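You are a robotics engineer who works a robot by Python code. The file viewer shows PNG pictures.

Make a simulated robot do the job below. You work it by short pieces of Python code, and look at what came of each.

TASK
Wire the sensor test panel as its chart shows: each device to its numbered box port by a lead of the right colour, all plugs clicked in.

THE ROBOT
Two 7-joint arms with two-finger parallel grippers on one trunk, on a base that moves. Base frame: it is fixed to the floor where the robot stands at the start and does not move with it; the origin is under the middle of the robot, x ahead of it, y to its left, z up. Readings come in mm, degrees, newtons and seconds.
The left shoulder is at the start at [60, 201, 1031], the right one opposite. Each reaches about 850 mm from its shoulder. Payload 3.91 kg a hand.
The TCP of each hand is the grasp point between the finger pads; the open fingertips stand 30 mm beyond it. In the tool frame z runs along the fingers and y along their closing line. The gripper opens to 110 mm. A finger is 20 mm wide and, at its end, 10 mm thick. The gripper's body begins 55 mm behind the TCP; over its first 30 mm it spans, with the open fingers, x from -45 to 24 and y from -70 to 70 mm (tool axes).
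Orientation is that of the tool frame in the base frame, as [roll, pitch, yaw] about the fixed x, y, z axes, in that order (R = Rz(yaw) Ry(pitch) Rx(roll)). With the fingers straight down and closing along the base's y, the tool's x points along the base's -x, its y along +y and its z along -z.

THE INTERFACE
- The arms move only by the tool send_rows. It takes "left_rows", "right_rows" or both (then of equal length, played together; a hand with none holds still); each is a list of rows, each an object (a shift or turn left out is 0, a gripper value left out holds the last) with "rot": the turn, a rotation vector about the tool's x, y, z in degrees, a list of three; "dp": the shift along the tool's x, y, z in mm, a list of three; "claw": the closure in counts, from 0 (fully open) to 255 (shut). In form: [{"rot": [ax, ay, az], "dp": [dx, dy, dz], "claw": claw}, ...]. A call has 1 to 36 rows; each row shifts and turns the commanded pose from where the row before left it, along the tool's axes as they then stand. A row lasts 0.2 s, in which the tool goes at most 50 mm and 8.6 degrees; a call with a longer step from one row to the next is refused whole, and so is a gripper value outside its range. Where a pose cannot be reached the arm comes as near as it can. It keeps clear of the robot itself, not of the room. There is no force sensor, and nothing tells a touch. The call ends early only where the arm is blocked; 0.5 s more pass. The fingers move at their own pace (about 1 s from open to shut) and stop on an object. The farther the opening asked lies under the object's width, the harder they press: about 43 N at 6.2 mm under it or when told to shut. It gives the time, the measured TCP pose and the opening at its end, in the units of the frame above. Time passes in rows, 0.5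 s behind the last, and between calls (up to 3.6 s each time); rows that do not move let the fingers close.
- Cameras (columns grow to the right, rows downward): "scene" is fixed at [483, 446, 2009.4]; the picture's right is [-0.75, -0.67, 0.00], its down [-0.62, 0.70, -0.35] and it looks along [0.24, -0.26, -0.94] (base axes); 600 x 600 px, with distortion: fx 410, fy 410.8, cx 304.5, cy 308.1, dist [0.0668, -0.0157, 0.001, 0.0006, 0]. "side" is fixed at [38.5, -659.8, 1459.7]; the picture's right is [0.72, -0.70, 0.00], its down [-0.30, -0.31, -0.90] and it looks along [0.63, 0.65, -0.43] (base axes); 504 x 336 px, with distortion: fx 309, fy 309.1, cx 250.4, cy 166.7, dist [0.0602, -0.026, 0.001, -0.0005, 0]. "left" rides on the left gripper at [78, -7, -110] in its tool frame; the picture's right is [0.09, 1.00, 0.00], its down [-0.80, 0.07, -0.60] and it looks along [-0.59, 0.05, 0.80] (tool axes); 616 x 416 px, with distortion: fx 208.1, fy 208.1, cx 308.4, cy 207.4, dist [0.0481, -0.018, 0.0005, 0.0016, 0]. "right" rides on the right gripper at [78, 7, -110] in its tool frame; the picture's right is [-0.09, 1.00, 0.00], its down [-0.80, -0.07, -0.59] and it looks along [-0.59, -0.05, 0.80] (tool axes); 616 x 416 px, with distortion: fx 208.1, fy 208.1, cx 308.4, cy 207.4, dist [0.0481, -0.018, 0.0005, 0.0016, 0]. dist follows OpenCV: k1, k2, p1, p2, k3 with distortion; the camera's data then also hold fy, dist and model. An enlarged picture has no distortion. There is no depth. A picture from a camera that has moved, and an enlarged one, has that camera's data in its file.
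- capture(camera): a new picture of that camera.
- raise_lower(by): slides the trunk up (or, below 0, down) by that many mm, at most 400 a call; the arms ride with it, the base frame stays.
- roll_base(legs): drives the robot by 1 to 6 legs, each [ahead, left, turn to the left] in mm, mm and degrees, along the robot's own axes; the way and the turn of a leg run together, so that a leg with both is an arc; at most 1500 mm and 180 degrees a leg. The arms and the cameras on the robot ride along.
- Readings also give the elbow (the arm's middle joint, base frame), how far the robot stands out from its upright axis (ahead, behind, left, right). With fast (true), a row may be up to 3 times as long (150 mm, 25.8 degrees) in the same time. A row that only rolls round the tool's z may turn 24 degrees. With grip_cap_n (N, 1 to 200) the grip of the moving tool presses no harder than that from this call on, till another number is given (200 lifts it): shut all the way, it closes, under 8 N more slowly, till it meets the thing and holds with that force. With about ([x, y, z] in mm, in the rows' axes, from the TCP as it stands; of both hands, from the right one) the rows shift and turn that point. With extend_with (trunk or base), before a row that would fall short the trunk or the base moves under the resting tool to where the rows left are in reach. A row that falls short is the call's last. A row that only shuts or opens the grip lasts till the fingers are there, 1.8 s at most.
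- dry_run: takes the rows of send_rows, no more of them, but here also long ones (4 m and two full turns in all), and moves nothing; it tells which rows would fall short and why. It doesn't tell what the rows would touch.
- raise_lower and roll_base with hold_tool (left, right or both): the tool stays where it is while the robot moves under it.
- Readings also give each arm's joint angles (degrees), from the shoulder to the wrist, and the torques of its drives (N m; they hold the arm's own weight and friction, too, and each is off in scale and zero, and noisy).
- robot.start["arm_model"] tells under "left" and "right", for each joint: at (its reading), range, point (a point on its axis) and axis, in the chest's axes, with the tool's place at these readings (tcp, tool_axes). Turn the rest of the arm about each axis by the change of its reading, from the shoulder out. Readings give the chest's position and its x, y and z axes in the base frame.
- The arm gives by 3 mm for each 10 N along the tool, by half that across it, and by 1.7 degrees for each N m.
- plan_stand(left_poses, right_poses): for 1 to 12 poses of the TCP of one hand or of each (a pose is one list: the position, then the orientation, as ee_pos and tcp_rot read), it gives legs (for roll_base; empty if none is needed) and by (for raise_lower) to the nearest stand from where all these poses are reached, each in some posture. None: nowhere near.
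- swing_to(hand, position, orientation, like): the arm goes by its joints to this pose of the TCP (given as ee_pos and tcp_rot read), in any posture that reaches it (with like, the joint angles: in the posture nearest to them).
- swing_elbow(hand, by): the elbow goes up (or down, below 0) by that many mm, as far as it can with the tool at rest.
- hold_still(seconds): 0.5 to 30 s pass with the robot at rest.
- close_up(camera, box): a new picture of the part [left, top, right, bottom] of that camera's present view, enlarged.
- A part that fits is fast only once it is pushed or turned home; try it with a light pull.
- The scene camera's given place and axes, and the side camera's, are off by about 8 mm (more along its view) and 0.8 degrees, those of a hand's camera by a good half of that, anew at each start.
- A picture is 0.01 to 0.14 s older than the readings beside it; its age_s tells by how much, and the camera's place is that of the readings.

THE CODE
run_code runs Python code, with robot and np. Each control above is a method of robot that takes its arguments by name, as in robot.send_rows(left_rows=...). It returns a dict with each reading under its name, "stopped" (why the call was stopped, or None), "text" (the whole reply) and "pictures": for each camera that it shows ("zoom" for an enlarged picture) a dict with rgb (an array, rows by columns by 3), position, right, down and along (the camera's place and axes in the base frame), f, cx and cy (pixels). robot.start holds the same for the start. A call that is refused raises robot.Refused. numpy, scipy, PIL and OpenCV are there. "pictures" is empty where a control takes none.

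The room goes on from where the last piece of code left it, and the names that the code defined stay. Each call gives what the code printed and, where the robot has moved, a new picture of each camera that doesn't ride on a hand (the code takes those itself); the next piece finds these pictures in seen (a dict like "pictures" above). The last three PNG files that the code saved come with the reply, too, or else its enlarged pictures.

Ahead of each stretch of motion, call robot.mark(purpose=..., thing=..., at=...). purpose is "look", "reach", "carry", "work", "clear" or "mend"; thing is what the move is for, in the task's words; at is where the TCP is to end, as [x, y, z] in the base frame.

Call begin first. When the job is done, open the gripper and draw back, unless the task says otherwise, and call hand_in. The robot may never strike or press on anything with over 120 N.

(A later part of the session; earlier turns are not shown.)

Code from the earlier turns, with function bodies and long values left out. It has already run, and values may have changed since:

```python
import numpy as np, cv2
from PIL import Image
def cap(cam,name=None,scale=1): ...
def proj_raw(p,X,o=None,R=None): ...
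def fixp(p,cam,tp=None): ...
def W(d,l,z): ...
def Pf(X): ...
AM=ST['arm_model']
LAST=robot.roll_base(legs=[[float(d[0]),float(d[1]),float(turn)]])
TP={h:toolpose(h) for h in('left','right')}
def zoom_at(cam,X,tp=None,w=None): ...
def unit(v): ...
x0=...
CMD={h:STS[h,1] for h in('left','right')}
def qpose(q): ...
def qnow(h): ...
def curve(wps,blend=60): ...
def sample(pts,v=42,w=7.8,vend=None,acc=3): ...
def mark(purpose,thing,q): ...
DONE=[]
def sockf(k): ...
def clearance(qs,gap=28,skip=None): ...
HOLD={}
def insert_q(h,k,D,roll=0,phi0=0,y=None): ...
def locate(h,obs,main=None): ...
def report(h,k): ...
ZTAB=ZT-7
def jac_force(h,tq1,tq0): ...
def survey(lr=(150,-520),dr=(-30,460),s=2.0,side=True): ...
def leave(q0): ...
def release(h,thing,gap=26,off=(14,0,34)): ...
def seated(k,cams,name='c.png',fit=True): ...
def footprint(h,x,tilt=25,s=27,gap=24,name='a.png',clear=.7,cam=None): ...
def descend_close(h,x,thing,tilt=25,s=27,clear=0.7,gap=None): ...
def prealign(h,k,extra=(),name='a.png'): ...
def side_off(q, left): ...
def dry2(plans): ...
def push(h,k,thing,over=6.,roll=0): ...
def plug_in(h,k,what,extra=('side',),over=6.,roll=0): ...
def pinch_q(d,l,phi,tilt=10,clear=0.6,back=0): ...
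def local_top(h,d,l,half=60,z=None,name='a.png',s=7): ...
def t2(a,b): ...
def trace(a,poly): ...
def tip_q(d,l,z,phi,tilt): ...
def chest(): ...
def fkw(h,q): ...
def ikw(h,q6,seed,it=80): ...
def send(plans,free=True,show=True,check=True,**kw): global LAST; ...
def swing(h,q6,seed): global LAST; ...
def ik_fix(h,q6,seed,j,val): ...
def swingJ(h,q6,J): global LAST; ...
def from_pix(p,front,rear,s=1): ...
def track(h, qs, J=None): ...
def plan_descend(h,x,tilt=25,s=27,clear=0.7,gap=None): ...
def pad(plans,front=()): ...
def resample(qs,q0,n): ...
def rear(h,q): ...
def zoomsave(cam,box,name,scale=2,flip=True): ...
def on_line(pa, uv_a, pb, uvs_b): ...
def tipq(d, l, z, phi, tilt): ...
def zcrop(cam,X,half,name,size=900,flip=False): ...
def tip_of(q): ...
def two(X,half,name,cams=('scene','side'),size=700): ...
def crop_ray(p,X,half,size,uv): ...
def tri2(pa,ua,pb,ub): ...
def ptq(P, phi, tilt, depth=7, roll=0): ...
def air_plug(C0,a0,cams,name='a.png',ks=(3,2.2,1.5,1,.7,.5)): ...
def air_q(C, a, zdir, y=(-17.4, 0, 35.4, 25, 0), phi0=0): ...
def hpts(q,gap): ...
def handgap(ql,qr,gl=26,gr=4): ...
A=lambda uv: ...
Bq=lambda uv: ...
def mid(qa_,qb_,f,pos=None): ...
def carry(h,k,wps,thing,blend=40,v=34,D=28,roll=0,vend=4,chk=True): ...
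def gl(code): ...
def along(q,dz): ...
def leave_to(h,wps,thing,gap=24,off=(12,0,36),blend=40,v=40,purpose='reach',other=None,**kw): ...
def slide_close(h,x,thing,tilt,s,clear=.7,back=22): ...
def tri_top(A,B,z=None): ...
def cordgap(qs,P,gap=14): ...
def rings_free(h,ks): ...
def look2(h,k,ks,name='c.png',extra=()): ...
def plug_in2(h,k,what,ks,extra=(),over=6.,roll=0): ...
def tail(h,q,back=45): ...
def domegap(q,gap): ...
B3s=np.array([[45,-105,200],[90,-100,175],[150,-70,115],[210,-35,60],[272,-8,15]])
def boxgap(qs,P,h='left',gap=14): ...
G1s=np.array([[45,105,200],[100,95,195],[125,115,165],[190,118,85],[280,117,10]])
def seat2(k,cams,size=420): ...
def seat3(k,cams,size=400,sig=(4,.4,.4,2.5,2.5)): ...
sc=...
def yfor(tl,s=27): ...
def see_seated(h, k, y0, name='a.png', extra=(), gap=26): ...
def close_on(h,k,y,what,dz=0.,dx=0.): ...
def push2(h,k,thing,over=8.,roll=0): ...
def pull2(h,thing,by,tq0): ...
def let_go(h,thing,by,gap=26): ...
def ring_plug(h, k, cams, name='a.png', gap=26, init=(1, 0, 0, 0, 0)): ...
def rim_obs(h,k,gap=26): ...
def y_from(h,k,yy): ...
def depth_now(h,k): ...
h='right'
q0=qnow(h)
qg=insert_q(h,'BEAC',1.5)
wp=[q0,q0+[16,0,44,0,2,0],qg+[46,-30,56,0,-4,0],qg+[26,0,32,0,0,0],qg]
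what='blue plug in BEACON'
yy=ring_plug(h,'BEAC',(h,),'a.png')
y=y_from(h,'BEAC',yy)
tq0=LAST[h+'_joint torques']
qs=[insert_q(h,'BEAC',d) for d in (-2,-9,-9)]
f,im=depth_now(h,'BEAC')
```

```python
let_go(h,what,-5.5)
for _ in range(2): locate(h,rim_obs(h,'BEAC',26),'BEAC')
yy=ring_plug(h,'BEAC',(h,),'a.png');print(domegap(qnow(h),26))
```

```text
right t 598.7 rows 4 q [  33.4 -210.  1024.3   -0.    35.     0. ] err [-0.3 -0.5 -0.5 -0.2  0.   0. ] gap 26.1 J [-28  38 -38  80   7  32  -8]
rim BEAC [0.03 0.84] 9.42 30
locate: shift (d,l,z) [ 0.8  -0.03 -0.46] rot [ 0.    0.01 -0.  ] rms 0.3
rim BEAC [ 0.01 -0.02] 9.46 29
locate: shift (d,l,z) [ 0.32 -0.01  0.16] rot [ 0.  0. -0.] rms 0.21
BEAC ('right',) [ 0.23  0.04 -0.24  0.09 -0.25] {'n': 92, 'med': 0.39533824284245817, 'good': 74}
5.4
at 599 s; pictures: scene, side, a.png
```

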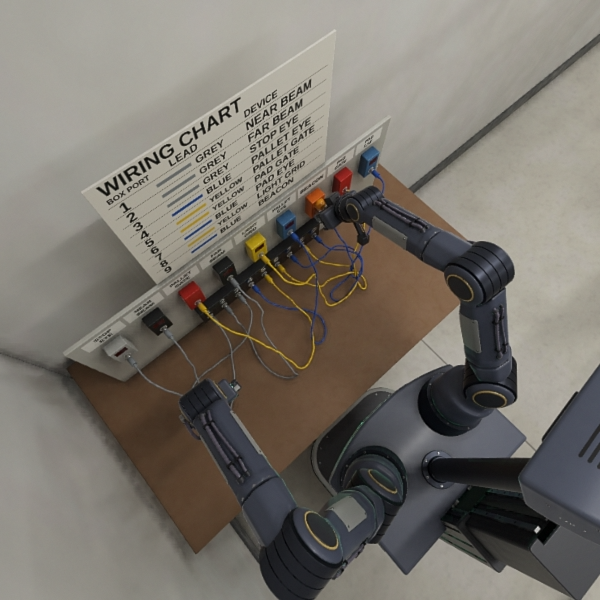

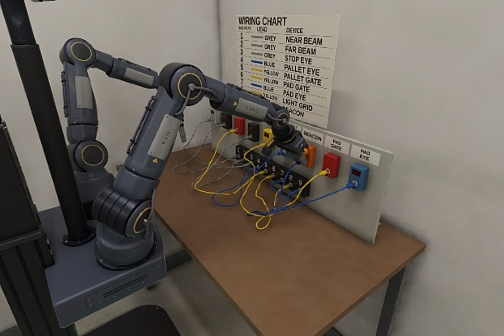

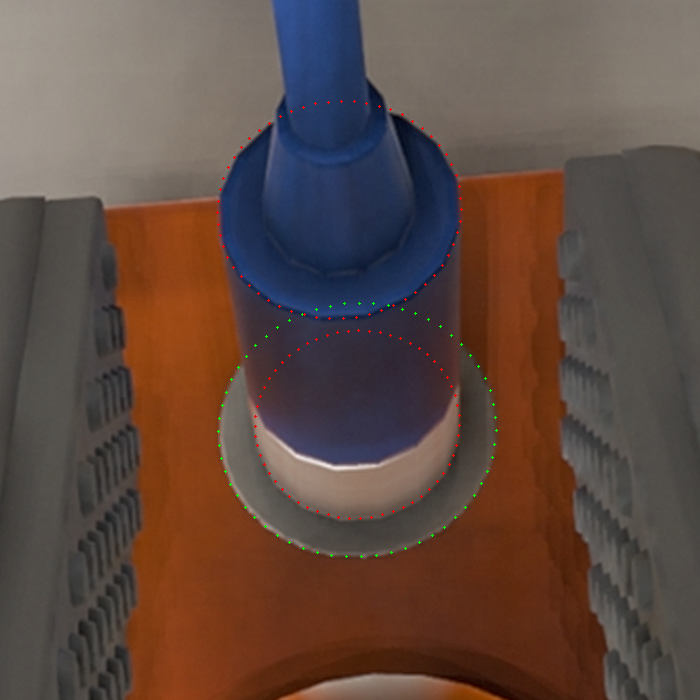

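```python
seated('BEAC',('right','side','scene'),'a.png')
seated('PDG',('right','scene'),'b.png')
seated('PLE',('right','scene'),'c.png')
```

```text
seated BEAC [ 0.29  0.05 -0.04  0.09  0.05] {'n': 92, 'med': 0.5075463953595634, 'good': 71}
seated BEAC [-1.74 -0.02 -0.   -1.84  1.99] {'n': 47, 'med': 0.2734112042924624, 'good': 42}
seated BEAC [-0.15  1.93 -0.    0.17  0.34] {'n': 43, 'med': 0.8235730322606841, 'good': 27}
seated PDG [-0.11 -0.11 -0.17 -0.1   0.03] {'n': 83, 'med': 0.3420782413415705, 'good': 70}
seated PDG [ 0.2   0.05 -0.04  0.06 -0.28] {'n': 65, 'med': 0.3275896621170976, 'good': 51}
seated PLE [-0.88  0.63 -0.46 -0.83  1.11] {'n': 75, 'med': 0.3992529007835017, 'good': 60}
seated PLE [ 0.27  0.16 -0.02 -0.42  0.2 ] {'n': 87, 'med': 0.19920009472955813, 'good': 83}
at 599 s; pictures: a.png, b.png, c.png
```

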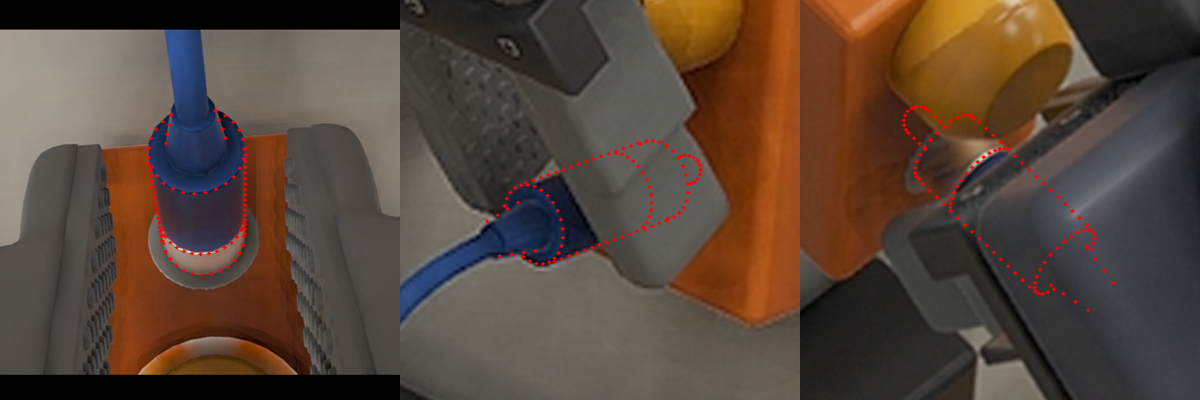

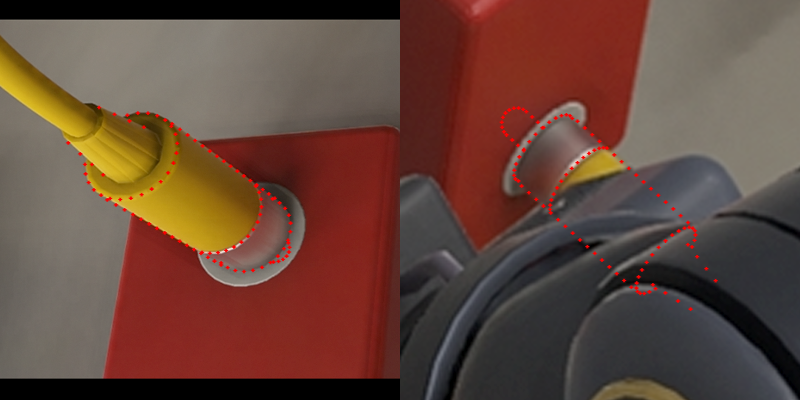

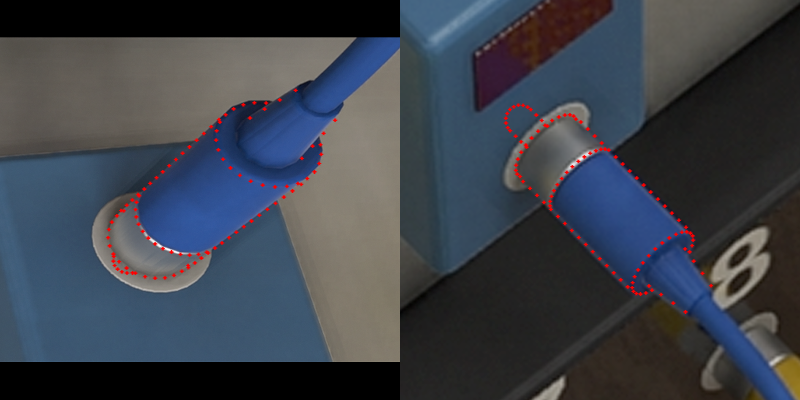

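```python
DONE.append('BEAC')
print('G1s',G1s,'B3s',B3s)
print(sockf('4'),sockf('FAR'),sockf('LIGHT'))
```

```text
G1s [[ 45 105 200]
 [100  95 195]
 [125 115 165]
 [190 118  85]
 [280 117  10]] B3s [[  45 -105  200]
 [  90 -100  175]
 [ 150  -70  115]
 [ 210  -35   60]
 [ 272   -8   15]]
[ -0.   50.  873.9] [  0.04 105.02 999.  ] [  0.04   0.02 999.  ]
at 599 s; pictures: none, as the robot has not moved
```

```python
survey(lr=(330,-180),dr=(-30,420),s=2.2,side=True)
two(W(80,50,ZTAB+110),150,'c.png')
```

```text
at 599 s; pictures: a.png, b.png, c.png
```

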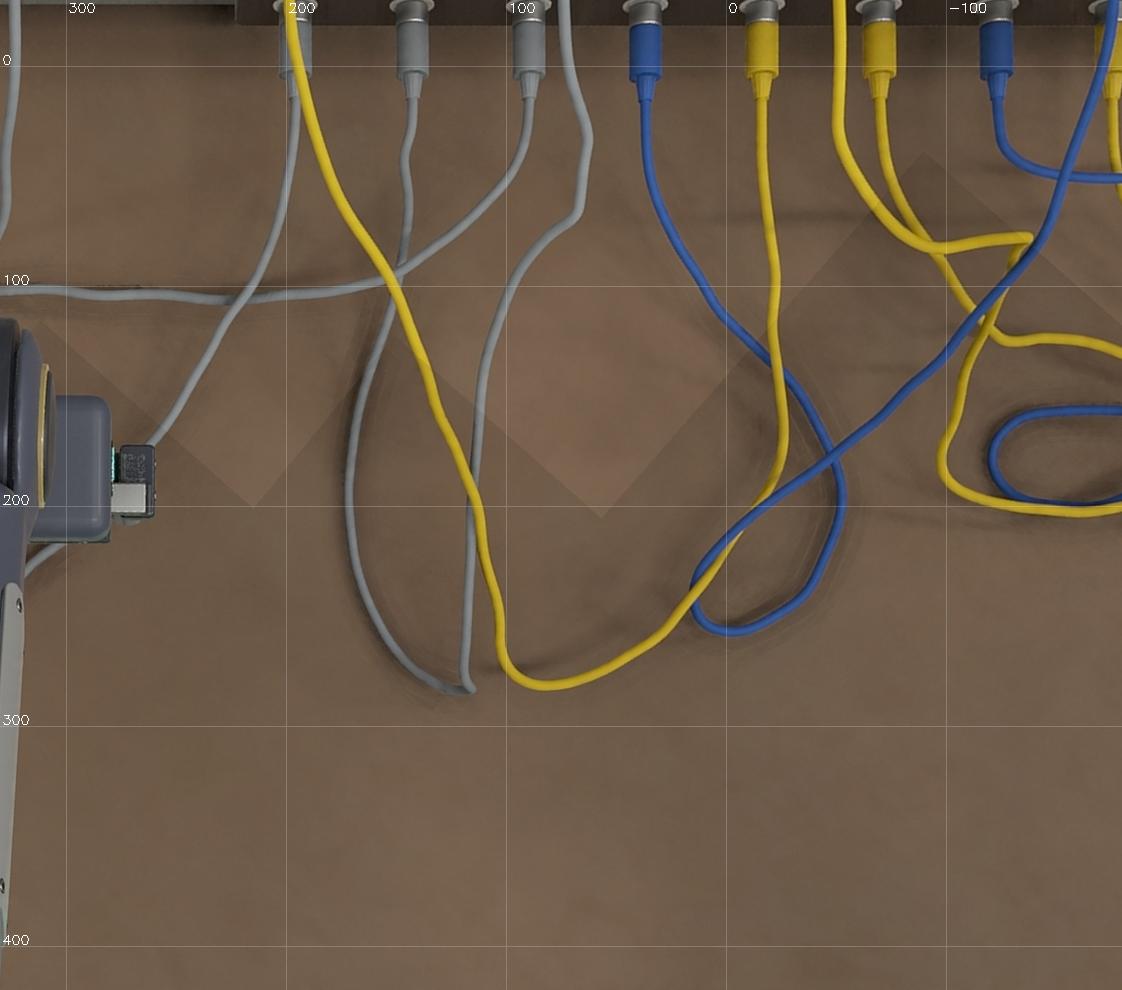

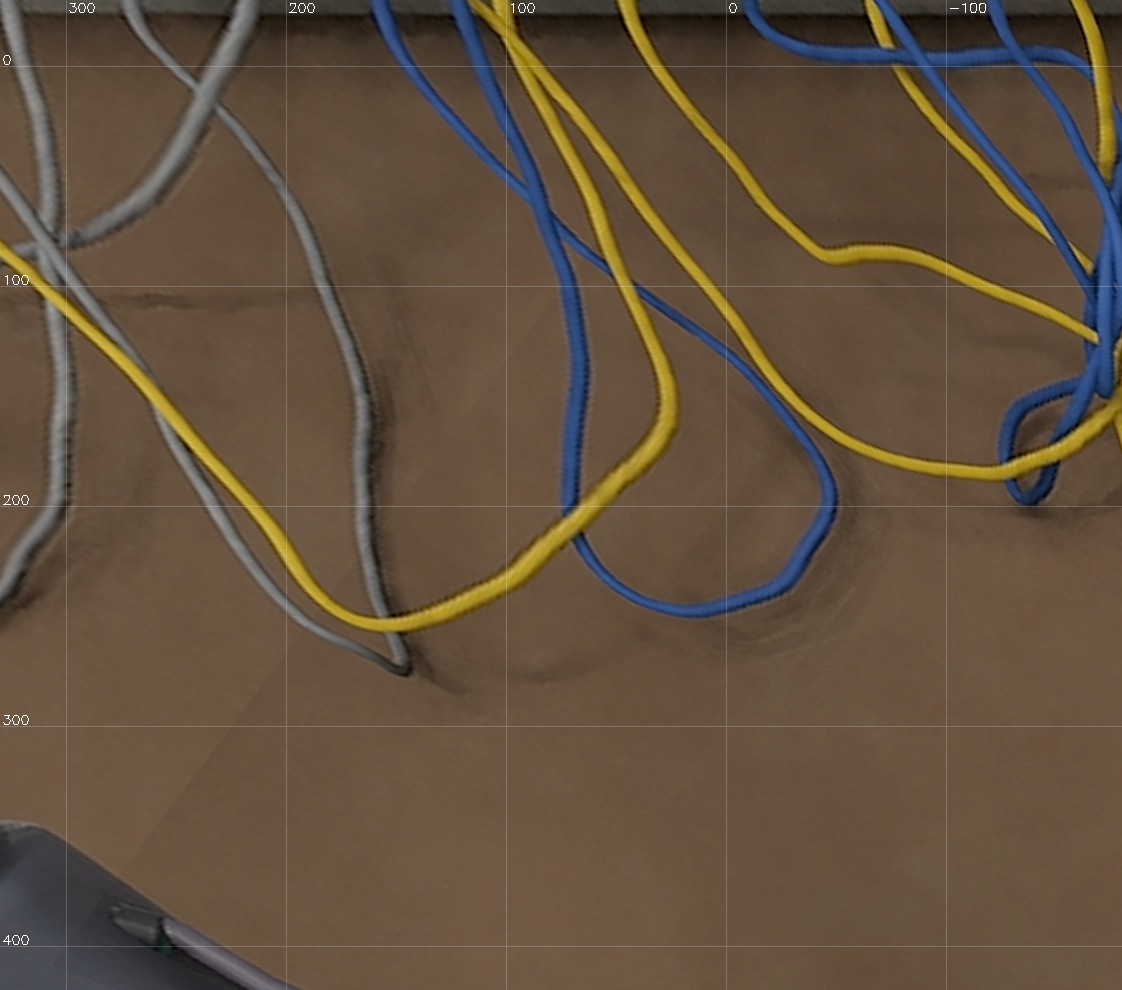

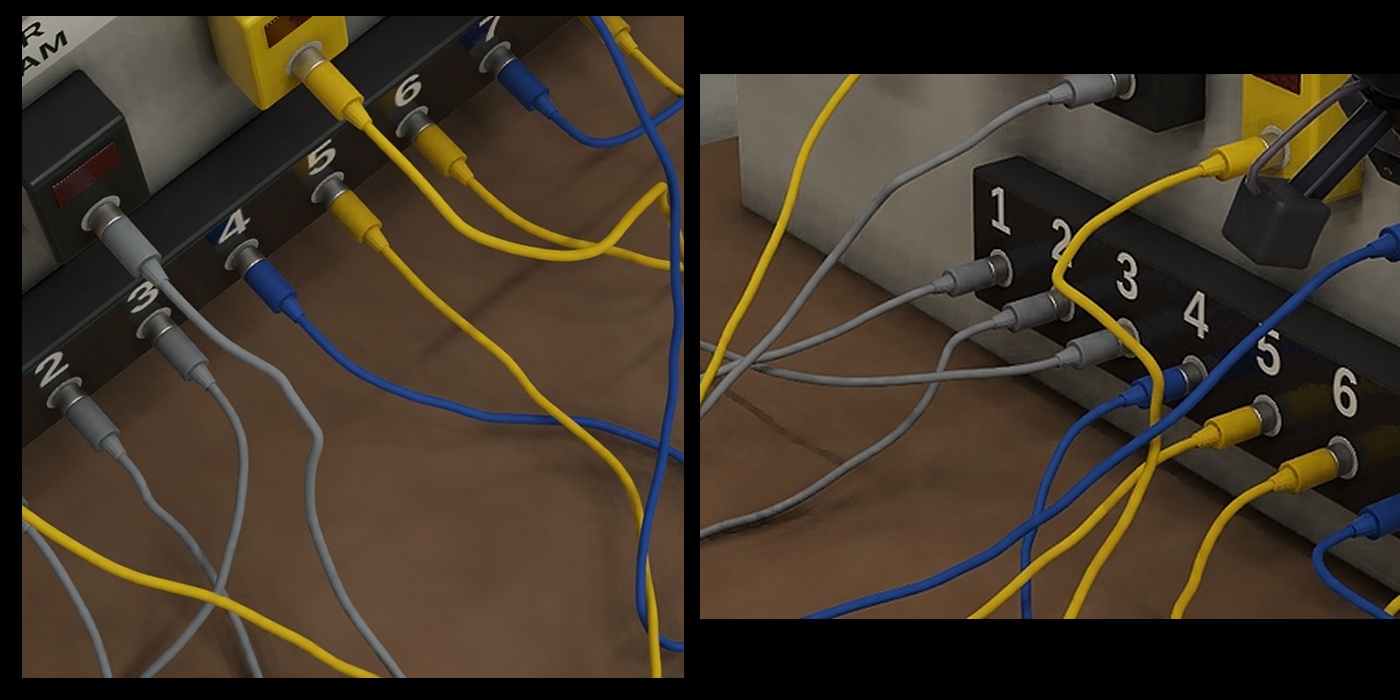

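```python
ps=[]
for c in ('scene','side'):
    X=W(130,60,ZTAB+110)
    print(c)
```

```text
scene
side
at 599 s; pictures: none, as the robot has not moved
```

```python
def wide(cam,X,w): return zoom_at(cam,X,TP.get(cam),w=w)
XS=W(130,50,ZTAB+100)
pS=wide('scene',XS,170);pD=wide('side',XS,130);pLf=wide('left',XS,300)
for p,n in((pS,'a.png'),(pD,'b.png'),(pLf,'c.png')):
    s=1200/p['rgb'].shape[1];im=cv2.resize(p['rgb'],None,fx=s,fy=s,interpolation=cv2.INTER_CUBIC)
    for gx in range(0,im.shape[1],100): cv2.line(im,(gx,0),(gx,8),(255,255,255),1);cv2.putText(im,str(gx),(gx+2,20),0,.45,(255,255,255),1)
    for gy in range(0,im.shape[0],100): cv2.line(im,(0,gy),(8,gy),(255,255,255),1);cv2.putText(im,str(gy),(10,gy+4),0,.45,(255,255,255),1)
    Image.fromarray(im).save(n);print(p['rgb'].shape,s)
```

```text
(600, 600, 3) 2.0
(332, 504, 3) 2.380952380952381
(417, 616, 3) 1.948051948051948
at 599 s; pictures: a.png, b.png, c.png
```

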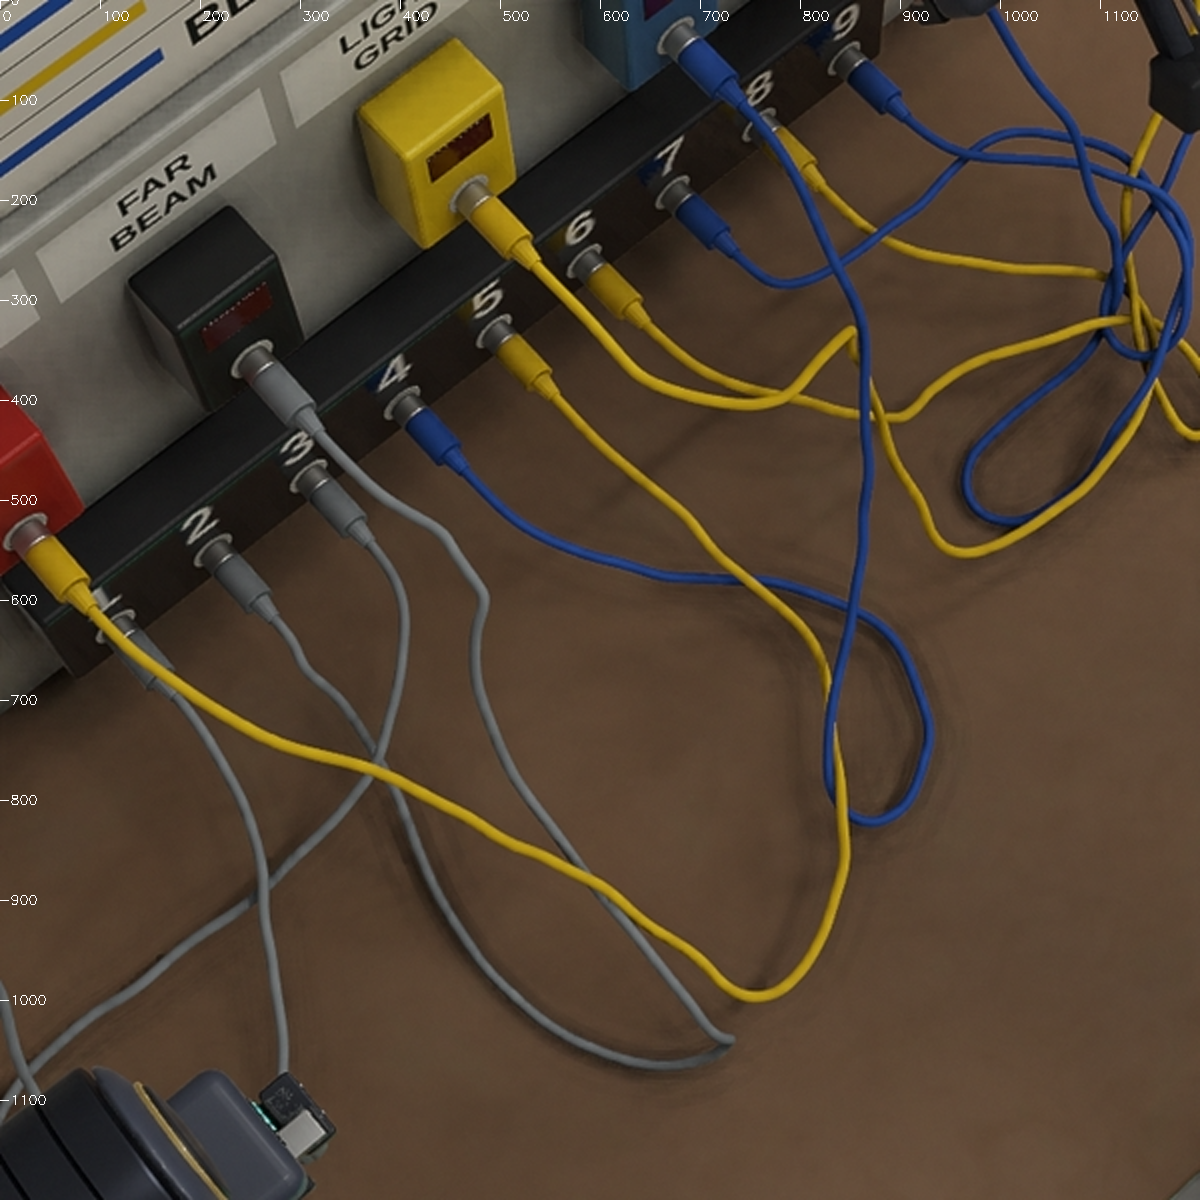

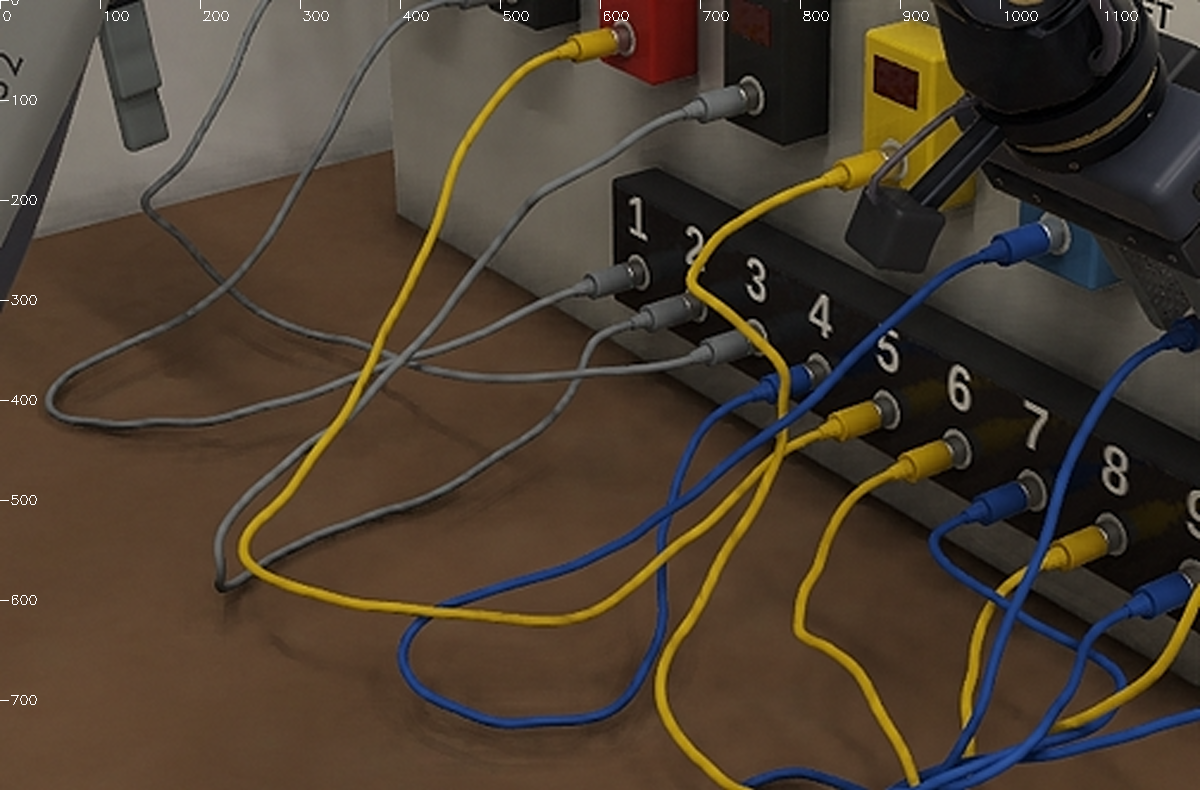

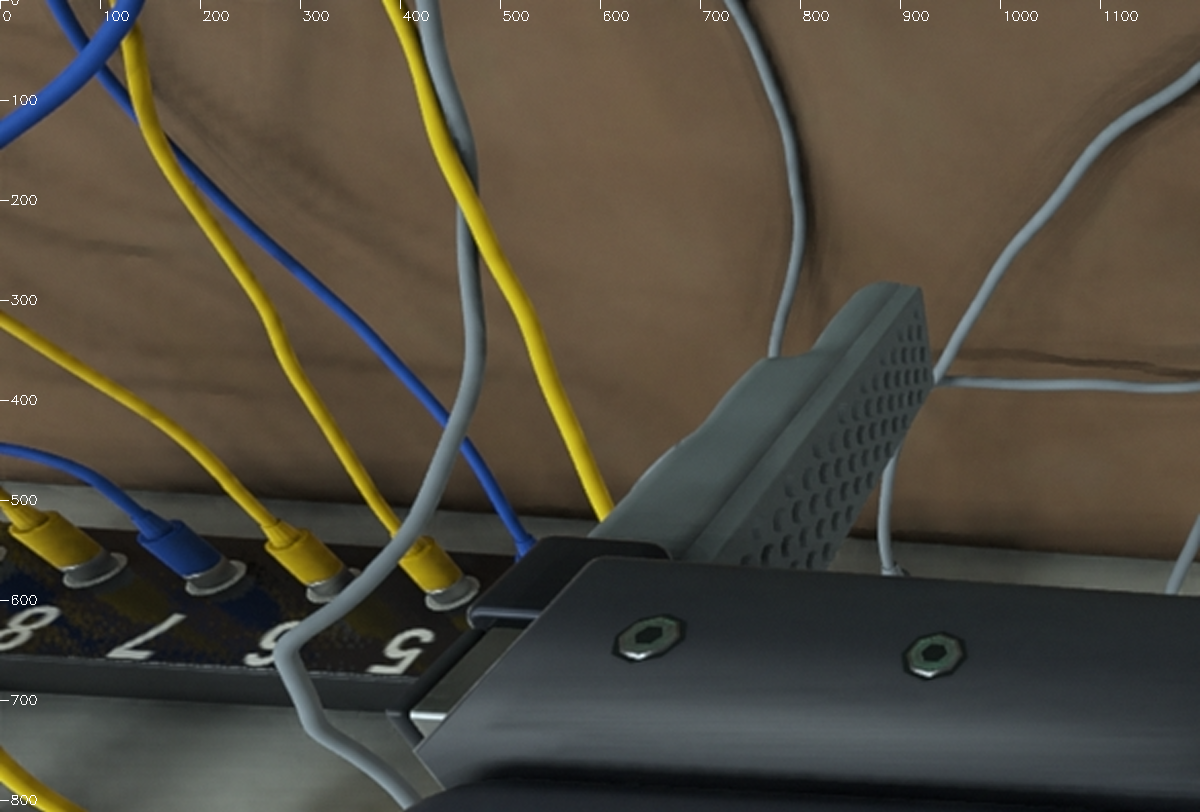

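```python
def ray(p,u,s):
    u=(np.array(u,float)+.5)/s-.5
    return unit(p['along']+p['right']*(u[0]-p['cx'])/p['f']+p['down']*(u[1]-p['cy'])/p['f'])
def tri_line(A,B):
    B=np.array(B,float);B=np.vstack([np.linspace(B[i],B[i+1],40,endpoint=False) for i in range(len(B)-1)]+[B[-1:]]);out=[];j0=0
    o1,o2=pS['position'],pD['position'];V=np.array([ray(pD,b,2.380952) for b in B])
    for a in A:
        v=ray(pS,a,2.0);n=np.cross(v,V);n/=np.linalg.norm(n,axis=1)[:,None];e=n@(o2-o1)
        cr=[j for j in range(j0,len(B)-1) if e[j]*e[j+1]<=0];j=cr[0] if cr else j0+np.abs(e[j0:]).argmin();j0=j
        s=np.linalg.lstsq(np.stack([v,-V[j]],1),o2-o1,rcond=None)[0];out.append(np.r_[Pf(o1+v*s[0])-[0,0,ZTAB],abs(e[j])])
    return np.array(out)
cF=tri_line([(320,432),(385,497),(440,528),(483,597),(476,660),(515,775),(585,875),(660,965),(725,1040)],[(700,110),(685,115),(640,133),(590,168),(535,198),(490,255),(440,320),(380,385),(320,438),(250,495),(222,535),(220,587)])
cL=tri_line([(535,266),(590,325),(640,380),(720,403),(785,398),(850,330),(885,430),(930,530)],[(835,175),(820,182),(770,203),(715,238),(692,280),(735,318),(782,365),(782,440),(755,505),(700,600),(665,665),(670,730),(740,790)])
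cY=tri_line([(95,605),(170,680),(275,742),(385,773),(500,838),(590,880),(700,955),(755,997),(825,935),(845,840),(830,690),(800,625),(740,575),(670,500),(560,402)],[(570,48),(555,55),(510,85),(465,140),(430,245),(385,335),(340,420),(290,490),(245,540),(262,575),(340,600),(450,612),(550,622),(600,607),(665,555),(740,490),(820,435),(830,430)])
cB=tri_line([(742,105),(795,180),(845,280),(865,360),(865,520),(848,630),(830,760)],[(1000,248),(980,257),(930,290),(860,350),(790,415),(700,485),(620,542),(540,578),(440,605),(405,640)])
c4=tri_line([(465,470),(520,522),(600,558),(700,578),(800,588),(880,622),(928,720)],[(765,392),(755,395),(715,415),(685,465),(665,520),(660,600),(655,655),(620,705),(560,720)])
c3=tri_line([(372,545),(400,590),(402,680),(375,775),(300,860)],[(700,358),(690,361),(640,370),(540,378),(450,375),(400,362),(370,347),(300,330)])
for n,c in(('FAR',cF),('LIGHT',cL),('PLG',cY),('PLE',cB),('4',c4),('3',c3)): print(n);print(np.round(c).astype(int))
```

```text
FAR
[[ 40 104 199   0]
 [ 74 102 195   0]
 [ 96  94 192   0]
 [124  98 182   0]
 [135 112 161   1]
 [168 124 119   0]
 [209 126  90   0]
 [252 125  70   0]
 [286 121  37   0]]
LIGHT
[[ 40   1 200   0]
 [ 72   0 196   0]
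 [ 99  -1 189   0]
 [124 -19 185   0]
 [116 -62 110   1]
 [118 -94 134  19]
 [150 -86 100   0]
 [184 -84  54   0]]
PLG
[[ 40 208 201   0]
 [ 76 204 189   0]
 [113 189 168   1]
 [142 164 147   1]
 [182 144 114   1]
 [213 126  94   0]
 [258 110  65   0]
 [284 103  54   1]
 [283  65  51   1]
 [258  32  47   0]
 [205  -9  38   0]
 [175 -18  39   1]
 [144 -12  47   0]
 [103  -9  61   0]
 [ 43   0  73   1]]
PLE
[[  40 -104  200    0]
 [  74 -103  188    0]
 [ 110  -97  164    0]
 [ 134  -87  142    1]
 [ 173  -54   98    1]
 [ 197  -24   70    0]
 [ 229   13   46    0]]
4
[[ 41  49  75   0]
 [ 71  46  67   0]
 [101  28  54   0]
 [131  -1  36   0]
 [158 -34  21   0]
 [190 -52  12   0]
 [236 -39   6  21]]
3
[[ 41  99  74   0]
 [ 64 103  75   0]
 [ 94 127  71   1]
 [115 159  64   1]
 [119 203  50   0]]
at 599 s; pictures: none, as the robot has not moved
```

```python
def tri_pt(a,b):
    o1,o2=pS['position'],pD['position'];v=ray(pS,a,2.);v2=ray(pD,b,2.380952);s=np.linalg.lstsq(np.stack([v,-v2],1),o2-o1,rcond=None)[0]
    return np.round(np.r_[Pf(o1+v*s[0])-[0,0,ZTAB],np.linalg.norm(o1+v*s[0]-o2-v2*s[1])],1)
for a,b in(((640,380),(715,238)),((720,403),(692,280)),((785,398),(715,300)),((785,398),(735,318)),((850,330),(782,365)),((850,330),(770,350)),((870,380),(782,440))): print(a,b,tri_pt(a,b))
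pR=cap('right');pR=fixp(pR,'right',TP['right'])
im=cv2.resize(pR['rgb'],None,fx=2,fy=2,interpolation=cv2.INTER_CUBIC)
for c,col in((cL,(255,0,0)),(cB,(0,255,0)),(cF,(255,0,255))):
    for u in proj_raw(pR,np.array([W(p[0],p[1],p[2]+ZTAB) for p in c])): cv2.circle(im,(int(u[0]*2),int(u[1]*2)),3,col,-1)
Image.fromarray(im).save('a.png')
```

```text
(640, 380) (715, 238) [ 98.6  -1.5 188.8   2.3]
(720, 403) (692, 280) [123.6 -19.8 182.5   3. ]
(785, 398) (715, 300) [137.6 -40.4 180.1   6.4]
(785, 398) (735, 318) [134.5 -43.4 170.1  10.8]
(850, 330) (782, 365) [128.6 -82.8 166.6   0.4]
(850, 330) (770, 350) [130.9 -80.3 173.9   1.3]
(870, 380) (782, 440) [139.4 -85.4 133.    8.4]
Traceback (most recent call last):
  File "code246", line 8, in <module>
    for u in proj_raw(pR,np.array([W(p[0],p[1],p[2]+ZTAB) for p in c])): cv2.circle(im,(int(u[0]*2),int(u[1]*2)),3,col,-1)
                                                                         ~~~~~~~~~~^^^^^^^^^^^^^^^^^^^^^^^^^^^^^^^^^^^^^^^
cv2.error: OpenCV(4.12.0) :-1: error: (-5:Bad argument) in function 'circle'
> Overload resolution failed:
>  - Can't parse 'center'. Sequence item with index 0 has a wrong type
>  - Can't parse 'center'. Sequence item with index 0 has a wrong type
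at 599 s; pictures: none, as the robot has not moved
```

```python
cL=np.array([(40,1,200),(72,0,196),(99,-1,189),(124,-19,184),(135,-43,177),(129,-82,168),(145,-86,125),(184,-84,54)],float)
c4=c4[:6]
CORDS={'F':cF[:,:3],'L':cL,'Y':cY[:,:3],'B':cB[:,:3],'3':c3[:,:3]}
def gaps(q,gap=26,hh='left'): return {n:boxgap([q],c,hh,gap)[0] for n,c in CORDS.items()}
for tl in(45,50,55,60,65):
    for ro in(-20,-15,-10,0,10,15):
        q=insert_q('left','4',0,ro,y=yfor(tl,27));cl=clearance([q],26,skip='4')
        print(tl,ro,np.round(q-[0,0,ZTAB,0,0,0]),gaps(q),{k:v[0] for k,v in cl.items() if k in('fing-panel','plugs','body-table')})
```

```text
45 -20 [ 40.  57.  95.  19.  42. -27.] {'F': -19, 'L': 15, 'Y': 23, 'B': 62, '3': 15} {'fing-panel': 11.9, 'plugs': 10.0, 'body-table': 82.3}
45 -15 [ 40.  56.  96.  15.  43. -21.] {'F': -18, 'L': 7, 'Y': 24, 'B': 60, '3': 16} {'fing-panel': 11.9, 'plugs': 11.6, 'body-table': 85.1}
45 -10 [ 40.  54.  96.  10.  44. -14.] {'F': -17, 'L': -2, 'Y': 26, 'B': 57, '3': 17} {'fing-panel': 11.9, 'plugs': 12.3, 'body-table': 87.8}
45 0 [40. 50. 96. -0. 45.  0.] {'F': -3, 'L': -4, 'Y': 21, 'B': 53, '3': 20} {'fing-panel': 11.9, 'plugs': 15.1, 'body-table': 92.9}
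45 10 [ 40.  46.  96. -10.  44.  14.] {'F': -8, 'L': -9, 'Y': 18, 'B': 45, '3': 25} {'fing-panel': 11.9, 'plugs': 12.3, 'body-table': 87.8}
45 15 [ 40.  44.  96. -15.  43.  21.] {'F': 1, 'L': -16, 'Y': 17, 'B': 37, '3': 27} {'fing-panel': 11.9, 'plugs': 11.6, 'body-table': 85.1}
50 -20 [ 43.  57.  94.  22.  46. -30.] {'F': -17, 'L': 15, 'Y': 23, 'B': 52, '3': 14} {'fing-panel': 13.2, 'plugs': 10.2, 'body-table': 69.8}
50 -15 [ 43.  55.  95.  17.  48. -23.] {'F': -16, 'L': 7, 'Y': 24, 'B': 50, '3': 16} {'fing-panel': 13.2, 'plugs': 11.3, 'body-table': 72.3}
50 -10 [ 43.  54.  95.  12.  49. -15.] {'F': -15, 'L': 0, 'Y': 25, 'B': 49, '3': 17} {'fing-panel': 13.2, 'plugs': 12.3, 'body-table': 74.7}
50 0 [43. 50. 95. -0. 50. -0.] {'F': -1, 'L': 0, 'Y': 21, 'B': 45, '3': 20} {'fing-panel': 13.2, 'plugs': 14.5, 'body-table': 79.7}
50 10 [ 43.  46.  95. -12.  49.  15.] {'F': -7, 'L': -8, 'Y': 18, 'B': 40, '3': 24} {'fing-panel': 13.2, 'plugs': 12.3, 'body-table': 74.7}
50 15 [ 43.  45.  95. -17.  48.  23.] {'F': 1, 'L': -14, 'Y': 17, 'B': 34, '3': 26} {'fing-panel': 13.2, 'plugs': 11.3, 'body-table': 72.3}
55 -20 [ 45.  56.  93.  26.  50. -32.] {'F': -14, 'L': 15, 'Y': 22, 'B': 42, '3': 11} {'fing-panel': 14.6, 'plugs': 10.8, 'body-table': 57.3}
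55 -15 [ 45.  55.  93.  20.  52. -25.] {'F': -13, 'L': 10, 'Y': 25, 'B': 41, '3': 16} {'fing-panel': 14.6, 'plugs': 11.4, 'body-table': 59.4}
55 -10 [ 45.  53.  93.  14.  54. -17.] {'F': -12, 'L': 6, 'Y': 24, 'B': 39, '3': 17} {'fing-panel': 14.6, 'plugs': 12.4, 'body-table': 61.6}
55 0 [45. 50. 94. -0. 55. -0.] {'F': -1, 'L': 5, 'Y': 20, 'B': 36, '3': 19} {'fing-panel': 14.6, 'plugs': 13.9, 'body-table': 66.3}
55 10 [ 45.  47.  93. -14.  54.  17.] {'F': -4, 'L': -4, 'Y': 18, 'B': 33, '3': 23} {'fing-panel': 14.6, 'plugs': 12.4, 'body-table': 61.6}
55 15 [ 45.  45.  93. -20.  52.  25.] {'F': 1, 'L': -7, 'Y': 17, 'B': 31, '3': 25} {'fing-panel': 14.6, 'plugs': 11.4, 'body-table': 59.4}
60 -20 [ 47.  56.  91.  31.  54. -36.] {'F': -12, 'L': 19, 'Y': 20, 'B': 31, '3': 10} {'fing-panel': 16.0, 'plugs': 11.7, 'body-table': 44.8}
60 -15 [ 47.  54.  92.  24.  57. -28.] {'F': -9, 'L': 16, 'Y': 23, 'B': 30, '3': 14} {'fing-panel': 16.0, 'plugs': 11.8, 'body-table': 46.5}
60 -10 [ 47.  53.  92.  17.  59. -19.] {'F': -7, 'L': 14, 'Y': 23, 'B': 29, '3': 17} {'fing-panel': 16.0, 'plugs': 12.4, 'body-table': 48.5}
60 0 [47. 50. 92. -0. 60.  0.] {'F': -1, 'L': 13, 'Y': 20, 'B': 27, '3': 19} {'fing-panel': 16.0, 'plugs': 13.4, 'body-table': 53.0}
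60 10 [ 47.  47.  92. -17.  59.  19.] {'F': -3, 'L': 4, 'Y': 18, 'B': 25, '3': 22} {'fing-panel': 16.0, 'plugs': 12.4, 'body-table': 48.5}
60 15 [ 47.  46.  92. -24.  57.  28.] {'F': 2, 'L': 5, 'Y': 17, 'B': 24, '3': 24} {'fing-panel': 16.0, 'plugs': 11.8, 'body-table': 46.5}
65 -20 [ 49.  55.  89.  36.  58. -41.] {'F': -10, 'L': 24, 'Y': 18, 'B': 19, '3': 10} {'fing-panel': 17.6, 'plugs': 11.3, 'body-table': 32.3}
65 -15 [ 49.  54.  90.  29.  61. -32.] {'F': -6, 'L': 23, 'Y': 22, 'B': 18, '3': 13} {'fing-panel': 17.6, 'plugs': 12.7, 'body-table': 33.7}
65 -10 [ 49.  53.  90.  20.  63. -23.] {'F': -4, 'L': 21, 'Y': 22, 'B': 17, '3': 16} {'fing-panel': 17.6, 'plugs': 12.7, 'body-table': 35.5}
65 0 [49. 50. 90. -0. 65. -0.] {'F': -3, 'L': 22, 'Y': 20, 'B': 17, '3': 19} {'fing-panel': 17.6, 'plugs': 13.1, 'body-table': 39.8}
65 10 [ 49.  47.  90. -20.  63.  23.] {'F': 1, 'L': 16, 'Y': 18, 'B': 17, '3': 21} {'fing-panel': 17.6, 'plugs': 12.7, 'body-table': 35.5}
65 15 [ 49.  46.  90. -29.  61.  32.] {'F': 5, 'L': 17, 'Y': 13, 'B': 18, '3': 23} {'fing-panel': 17.6, 'plugs': 12.7, 'body-table': 33.7}
at 599 s; pictures: none, as the robot has not moved
```

```python
print(LAST['left_joint angles'],LAST['right_joint angles'])
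for tl in(58,60,62,64,66):
    for ro in(12,16,20,24):
        q=insert_q('left','4',0,ro,y=yfor(tl,26));cl=clearance([q],26,skip='4')
        print(tl,ro,np.round(q-[0,0,ZTAB,0,0,0]),gaps(q),{k:v[0] for k,v in cl.items() if k in('fing-panel','plugs','body-table')})
```

```text
[14.1, 12.1, 7.1, 100.7, -23.6, 58.7, 1.9] [-28.2, 37.8, -38.3, 80.4, 7.4, 32.1, -7.7]
58 12 [ 45.  46.  92. -18.  56.  22.] {'F': -3, 'L': -1, 'Y': 18, 'B': 28, '3': 23} {'fing-panel': 14.4, 'plugs': 11.9, 'body-table': 52.9}
58 16 [ 45.  45.  92. -24.  55.  28.] {'F': 3, 'L': -1, 'Y': 17, 'B': 27, '3': 25} {'fing-panel': 14.4, 'plugs': 11.4, 'body-table': 51.3}
58 20 [ 45.  44.  92. -29.  53.  34.] {'F': 9, 'L': 0, 'Y': 16, 'B': 26, '3': 26} {'fing-panel': 14.4, 'plugs': 11.3, 'body-table': 49.8}
58 24 [ 45.  43.  91. -33.  51.  40.] {'F': 15, 'L': 1, 'Y': 12, 'B': 25, '3': 28} {'fing-panel': 14.4, 'plugs': 9.4, 'body-table': 48.4}
60 12 [ 46.  46.  92. -20.  58.  23.] {'F': -2, 'L': 4, 'Y': 18, 'B': 25, '3': 22} {'fing-panel': 15.0, 'plugs': 12.0, 'body-table': 47.7}
60 16 [ 46.  45.  91. -26.  56.  30.] {'F': 3, 'L': 4, 'Y': 17, 'B': 24, '3': 24} {'fing-panel': 15.0, 'plugs': 11.7, 'body-table': 46.1}
60 20 [ 46.  44.  91. -31.  54.  36.] {'F': 9, 'L': 5, 'Y': 14, 'B': 23, '3': 26} {'fing-panel': 15.0, 'plugs': 11.7, 'body-table': 44.8}
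60 24 [ 46.  43.  91. -35.  52.  42.] {'F': 15, 'L': 7, 'Y': 10, 'B': 23, '3': 28} {'fing-panel': 15.0, 'plugs': 9.3, 'body-table': 43.5}
62 12 [ 47.  47.  91. -21.  60.  24.] {'F': 0, 'L': 9, 'Y': 18, 'B': 21, '3': 22} {'fing-panel': 15.6, 'plugs': 12.1, 'body-table': 42.5}
62 16 [ 47.  45.  91. -27.  58.  31.] {'F': 4, 'L': 10, 'Y': 15, 'B': 21, '3': 24} {'fing-panel': 15.6, 'plugs': 12.0, 'body-table': 41.0}
62 20 [ 47.  44.  90. -33.  56.  38.] {'F': 9, 'L': 11, 'Y': 11, 'B': 21, '3': 25} {'fing-panel': 15.6, 'plugs': 11.6, 'body-table': 39.8}
62 24 [ 47.  43.  90. -37.  54.  43.] {'F': 15, 'L': 13, 'Y': 7, 'B': 21, '3': 27} {'fing-panel': 15.6, 'plugs': 9.2, 'body-table': 38.7}
64 12 [ 48.  47.  90. -23.  62.  26.] {'F': 1, 'L': 14, 'Y': 17, 'B': 19, '3': 22} {'fing-panel': 16.2, 'plugs': 12.4, 'body-table': 37.3}
64 16 [ 48.  46.  90. -29.  60.  33.] {'F': 5, 'L': 15, 'Y': 13, 'B': 19, '3': 23} {'fing-panel': 16.2, 'plugs': 12.4, 'body-table': 36.0}
64 20 [ 48.  45.  90. -35.  58.  40.] {'F': 10, 'L': 16, 'Y': 9, 'B': 20, '3': 25} {'fing-panel': 16.2, 'plugs': 11.4, 'body-table': 34.8}
64 24 [ 48.  44.  89. -40.  55.  45.] {'F': 15, 'L': 18, 'Y': 5, 'B': 21, '3': 26} {'fing-panel': 16.2, 'plugs': 9.1, 'body-table': 33.8}
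66 12 [ 48.  47.  90. -25.  63.  28.] {'F': 3, 'L': 18, 'Y': 15, 'B': 18, '3': 21} {'fing-panel': 16.9, 'plugs': 12.6, 'body-table': 32.2}
66 16 [ 48.  46.  89. -32.  61.  35.] {'F': 7, 'L': 20, 'Y': 11, 'B': 20, '3': 23} {'fing-panel': 16.9, 'plugs': 12.9, 'body-table': 30.9}
66 20 [ 48.  45.  89. -38.  59.  42.] {'F': 11, 'L': 22, 'Y': 6, 'B': 21, '3': 24} {'fing-panel': 16.9, 'plugs': 11.2, 'body-table': 29.9}
66 24 [ 48.  44.  89. -42.  57.  48.] {'F': 15, 'L': 24, 'Y': 3, 'B': 23, '3': 26} {'fing-panel': 16.9, 'plugs': 9.0, 'body-table': 29.1}
at 599 s; pictures: none, as the robot has not moved
```

```python
hl='left';CMD[hl]=TP[hl];q0l=qnow(hl);Y4=yfor(63,26);RO=20
qg4=insert_q(hl,'4',1.0,RO,y=Y4);print(np.round(qg4,1))
def dens(P,n=10): P=np.array(P,float)[:,:3];return np.vstack([np.linspace(P[i],P[i+1],n) for i in range(len(P)-1)])
own=np.vstack([[0,50,75],c4[:,:3]])
OBS=np.vstack([dens(c) for c in list(CORDS.values())+[own]]);OX=np.array([W(p[0],p[1],p[2]+ZTAB) for p in OBS])
ORAD=np.where(OBS[:,0]<32,7,2.2)
def gap_all(q,gap=26,cy=-7):
    t,R=qpose(q);Yy=(OX-t)@R;m=np.full(len(OX),1e9)
    for lo,hi in [([-25,-70,-110],[25,70,-55]),([-12,gap/2,-55],[12,gap/2+17,5]),([-12,-gap/2-17,-55],[12,-gap/2,5]),([-10,gap/2,5],[10,gap/2+10,30]),([-10,-gap/2-10,5],[10,-gap/2,30]),([66,cy-18,-140],[102,cy+18,-95]),([25,cy-8,-140],[80,cy+8,-115]),([-45,-45,-245],[45,45,-110])]:
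        e=np.maximum(np.array(lo)-Yy,Yy-np.array(hi));m=np.minimum(m,np.linalg.norm(np.maximum(e,0),axis=1)+np.minimum(e.max(1),0))
    m=m-ORAD;return m.min(),OBS[m.argmin()]
def path(x):
    w1=np.array([x[0],x[1],x[2]+ZTAB,x[3],x[4],x[5]]);w2=np.array([x[6],x[7],x[8]+ZTAB,qg4[3]+x[9],qg4[4]+x[10],qg4[5]+x[11]]);w3=qg4+[x[12],x[13],x[14],0,0,0]
    return curve([q0l,w1,w2,w3,qg4],[70,35,18])
def cost(x):
    P=path(x);g=np.array([gap_all(q)[0] for q in P[::4]]);n=len(g)
    want=np.where(np.linalg.norm(P[::4,:3]-qg4[:3],axis=1)<45,7,np.where(np.linalg.norm(P[::4,:3]-qg4[:3],axis=1)<120,14,25))
    Lg=np.linalg.norm(np.diff(P[:,:3],axis=0),axis=1).sum()
    return (np.maximum(want-g,0)**2).sum()*.2+Lg*.05+((x-x0)**2/sc**2).sum()*.2
x0=np.array([200,110,215,-20,42,22,140,30,125,0,0,0,32,-3,12.]);sc=np.array([40,40,30,15,15,15,30,20,25,10,10,10,10,6,8.])
from scipy.optimize import minimize
rng=np.random.default_rng(0);xb=x0.copy();cb=cost(xb);print(cb)
for it in range(700):
    xn=xb+sc*rng.normal(size=15)*(.3 if it<350 else .12)*(rng.random(15)<.4);cn=cost(xn)
    if cn<cb: xb,cb=xn,cn
print(np.round(xb),cb)
qs4=sample(path(xb),v=40,vend=5)
Js=track(hl,qs4)
for q,J in zip(qs4,Js): g=gap_all(q);print(np.round(q-[0,0,ZTAB,0,0,0]),round(g[0],1),np.round(g[1]),np.round(J))
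print(clearance(qs4,26,skip='4'));print(dry2({hl:qs4}));print(AM[hl]['range'])
```

```text
[ 48.2  44.5 888.9 -33.9  56.9  38.7]
118.84182608018726
[207.  74. 181. -32.  42.  19. 125.  39. 135.   7.   3.   0.  37.  -9.  16.] 24.56097091782118
[235. 318. 206.  -2.  10.   1.] 149.3 [119. 183. 163.] [ 12.  12.   8. 102. -26.  56.   4.]
[232. 292. 204.  -5.  13.   3.] 128.1 [126. 178. 159.] [  9.  12.   9. 106. -30.  51.   9.]
[228. 253. 200. -10.  18.   6.] 96.5 [151. 160. 140.] [  4.  12.  10. 111. -37.  45.  17.]
[224. 214. 196. -15.  24.   9.] 67.3 [160. 155. 132.] [ -1.  13.  11. 116. -47.  39.  28.]
[219. 176. 192. -19.  29.  11.] 50.5 [164. 153. 129.] [ -8.  15.  10. 119. -59.  35.  41.]
[214. 137. 187. -24.  34.  14.] 44.3 [156. 157. 136.] [-14.  18.   8. 121. -74.  32.  58.]
[205. 100. 181. -28.  40.  18.] 32.7 [146. 116. 147.] [-21.  23.   7. 122. -94.  34.  79.]
[187.  72. 170. -30.  46.  23.] 24.9 [150. 118. 142.] [ -24.   31.    7.  121. -110.   42.   99.]
[167.  57. 159. -29.  51.  29.] 28.5 [129. 104. 173.] [ -27.   39.    6.  118. -116.   51.  109.]
[146.  48. 147. -28.  55.  34.] 29.3 [127. 101. 178.] [ -29.   47.    5.  113. -118.   59.  116.]
[115.  39. 128. -29.  59.  39.] 19.0 [176. -51.  95.] [ -29.   54.    4.  105. -120.   63.  119.]
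[ 90.  37. 110. -33.  57.  39.] 11.3 [124.  98. 182.] [ -26.   57.    2.  102. -125.   58.  117.]
[ 69.  40.  99. -34.  57.  39.] 11.0 [124.  98. 182.] [ -25.   59.    2.   98. -127.   55.  116.]
[ 55.  43.  93. -34.  57.  39.] 5.9 [32. 50. 75.] [ -23.   61.    1.   95. -128.   54.  116.]
[ 48.  45.  90. -34.  57.  39.] 5.5 [32. 50. 75.] [ -23.   61.    1.   94. -128.   53.  116.]
{'fing-panel': (16.9, 14), 'fing-table': (61.0, 14), 'dome': (205.3, 12), 'plugs': (11.5, 14), 'body-panel': (84.8, 14), 'body-table': (37.3, 14)}
every row is in reach
[[-129.0, 129.0], [-84.0, 118.0], [-147.0, 147.0], [2.0, 152.0], [-164.0, 164.0], [-115.0, 115.0], [-172.0, 172.0]]
at 599 s; pictures: scene, side
```

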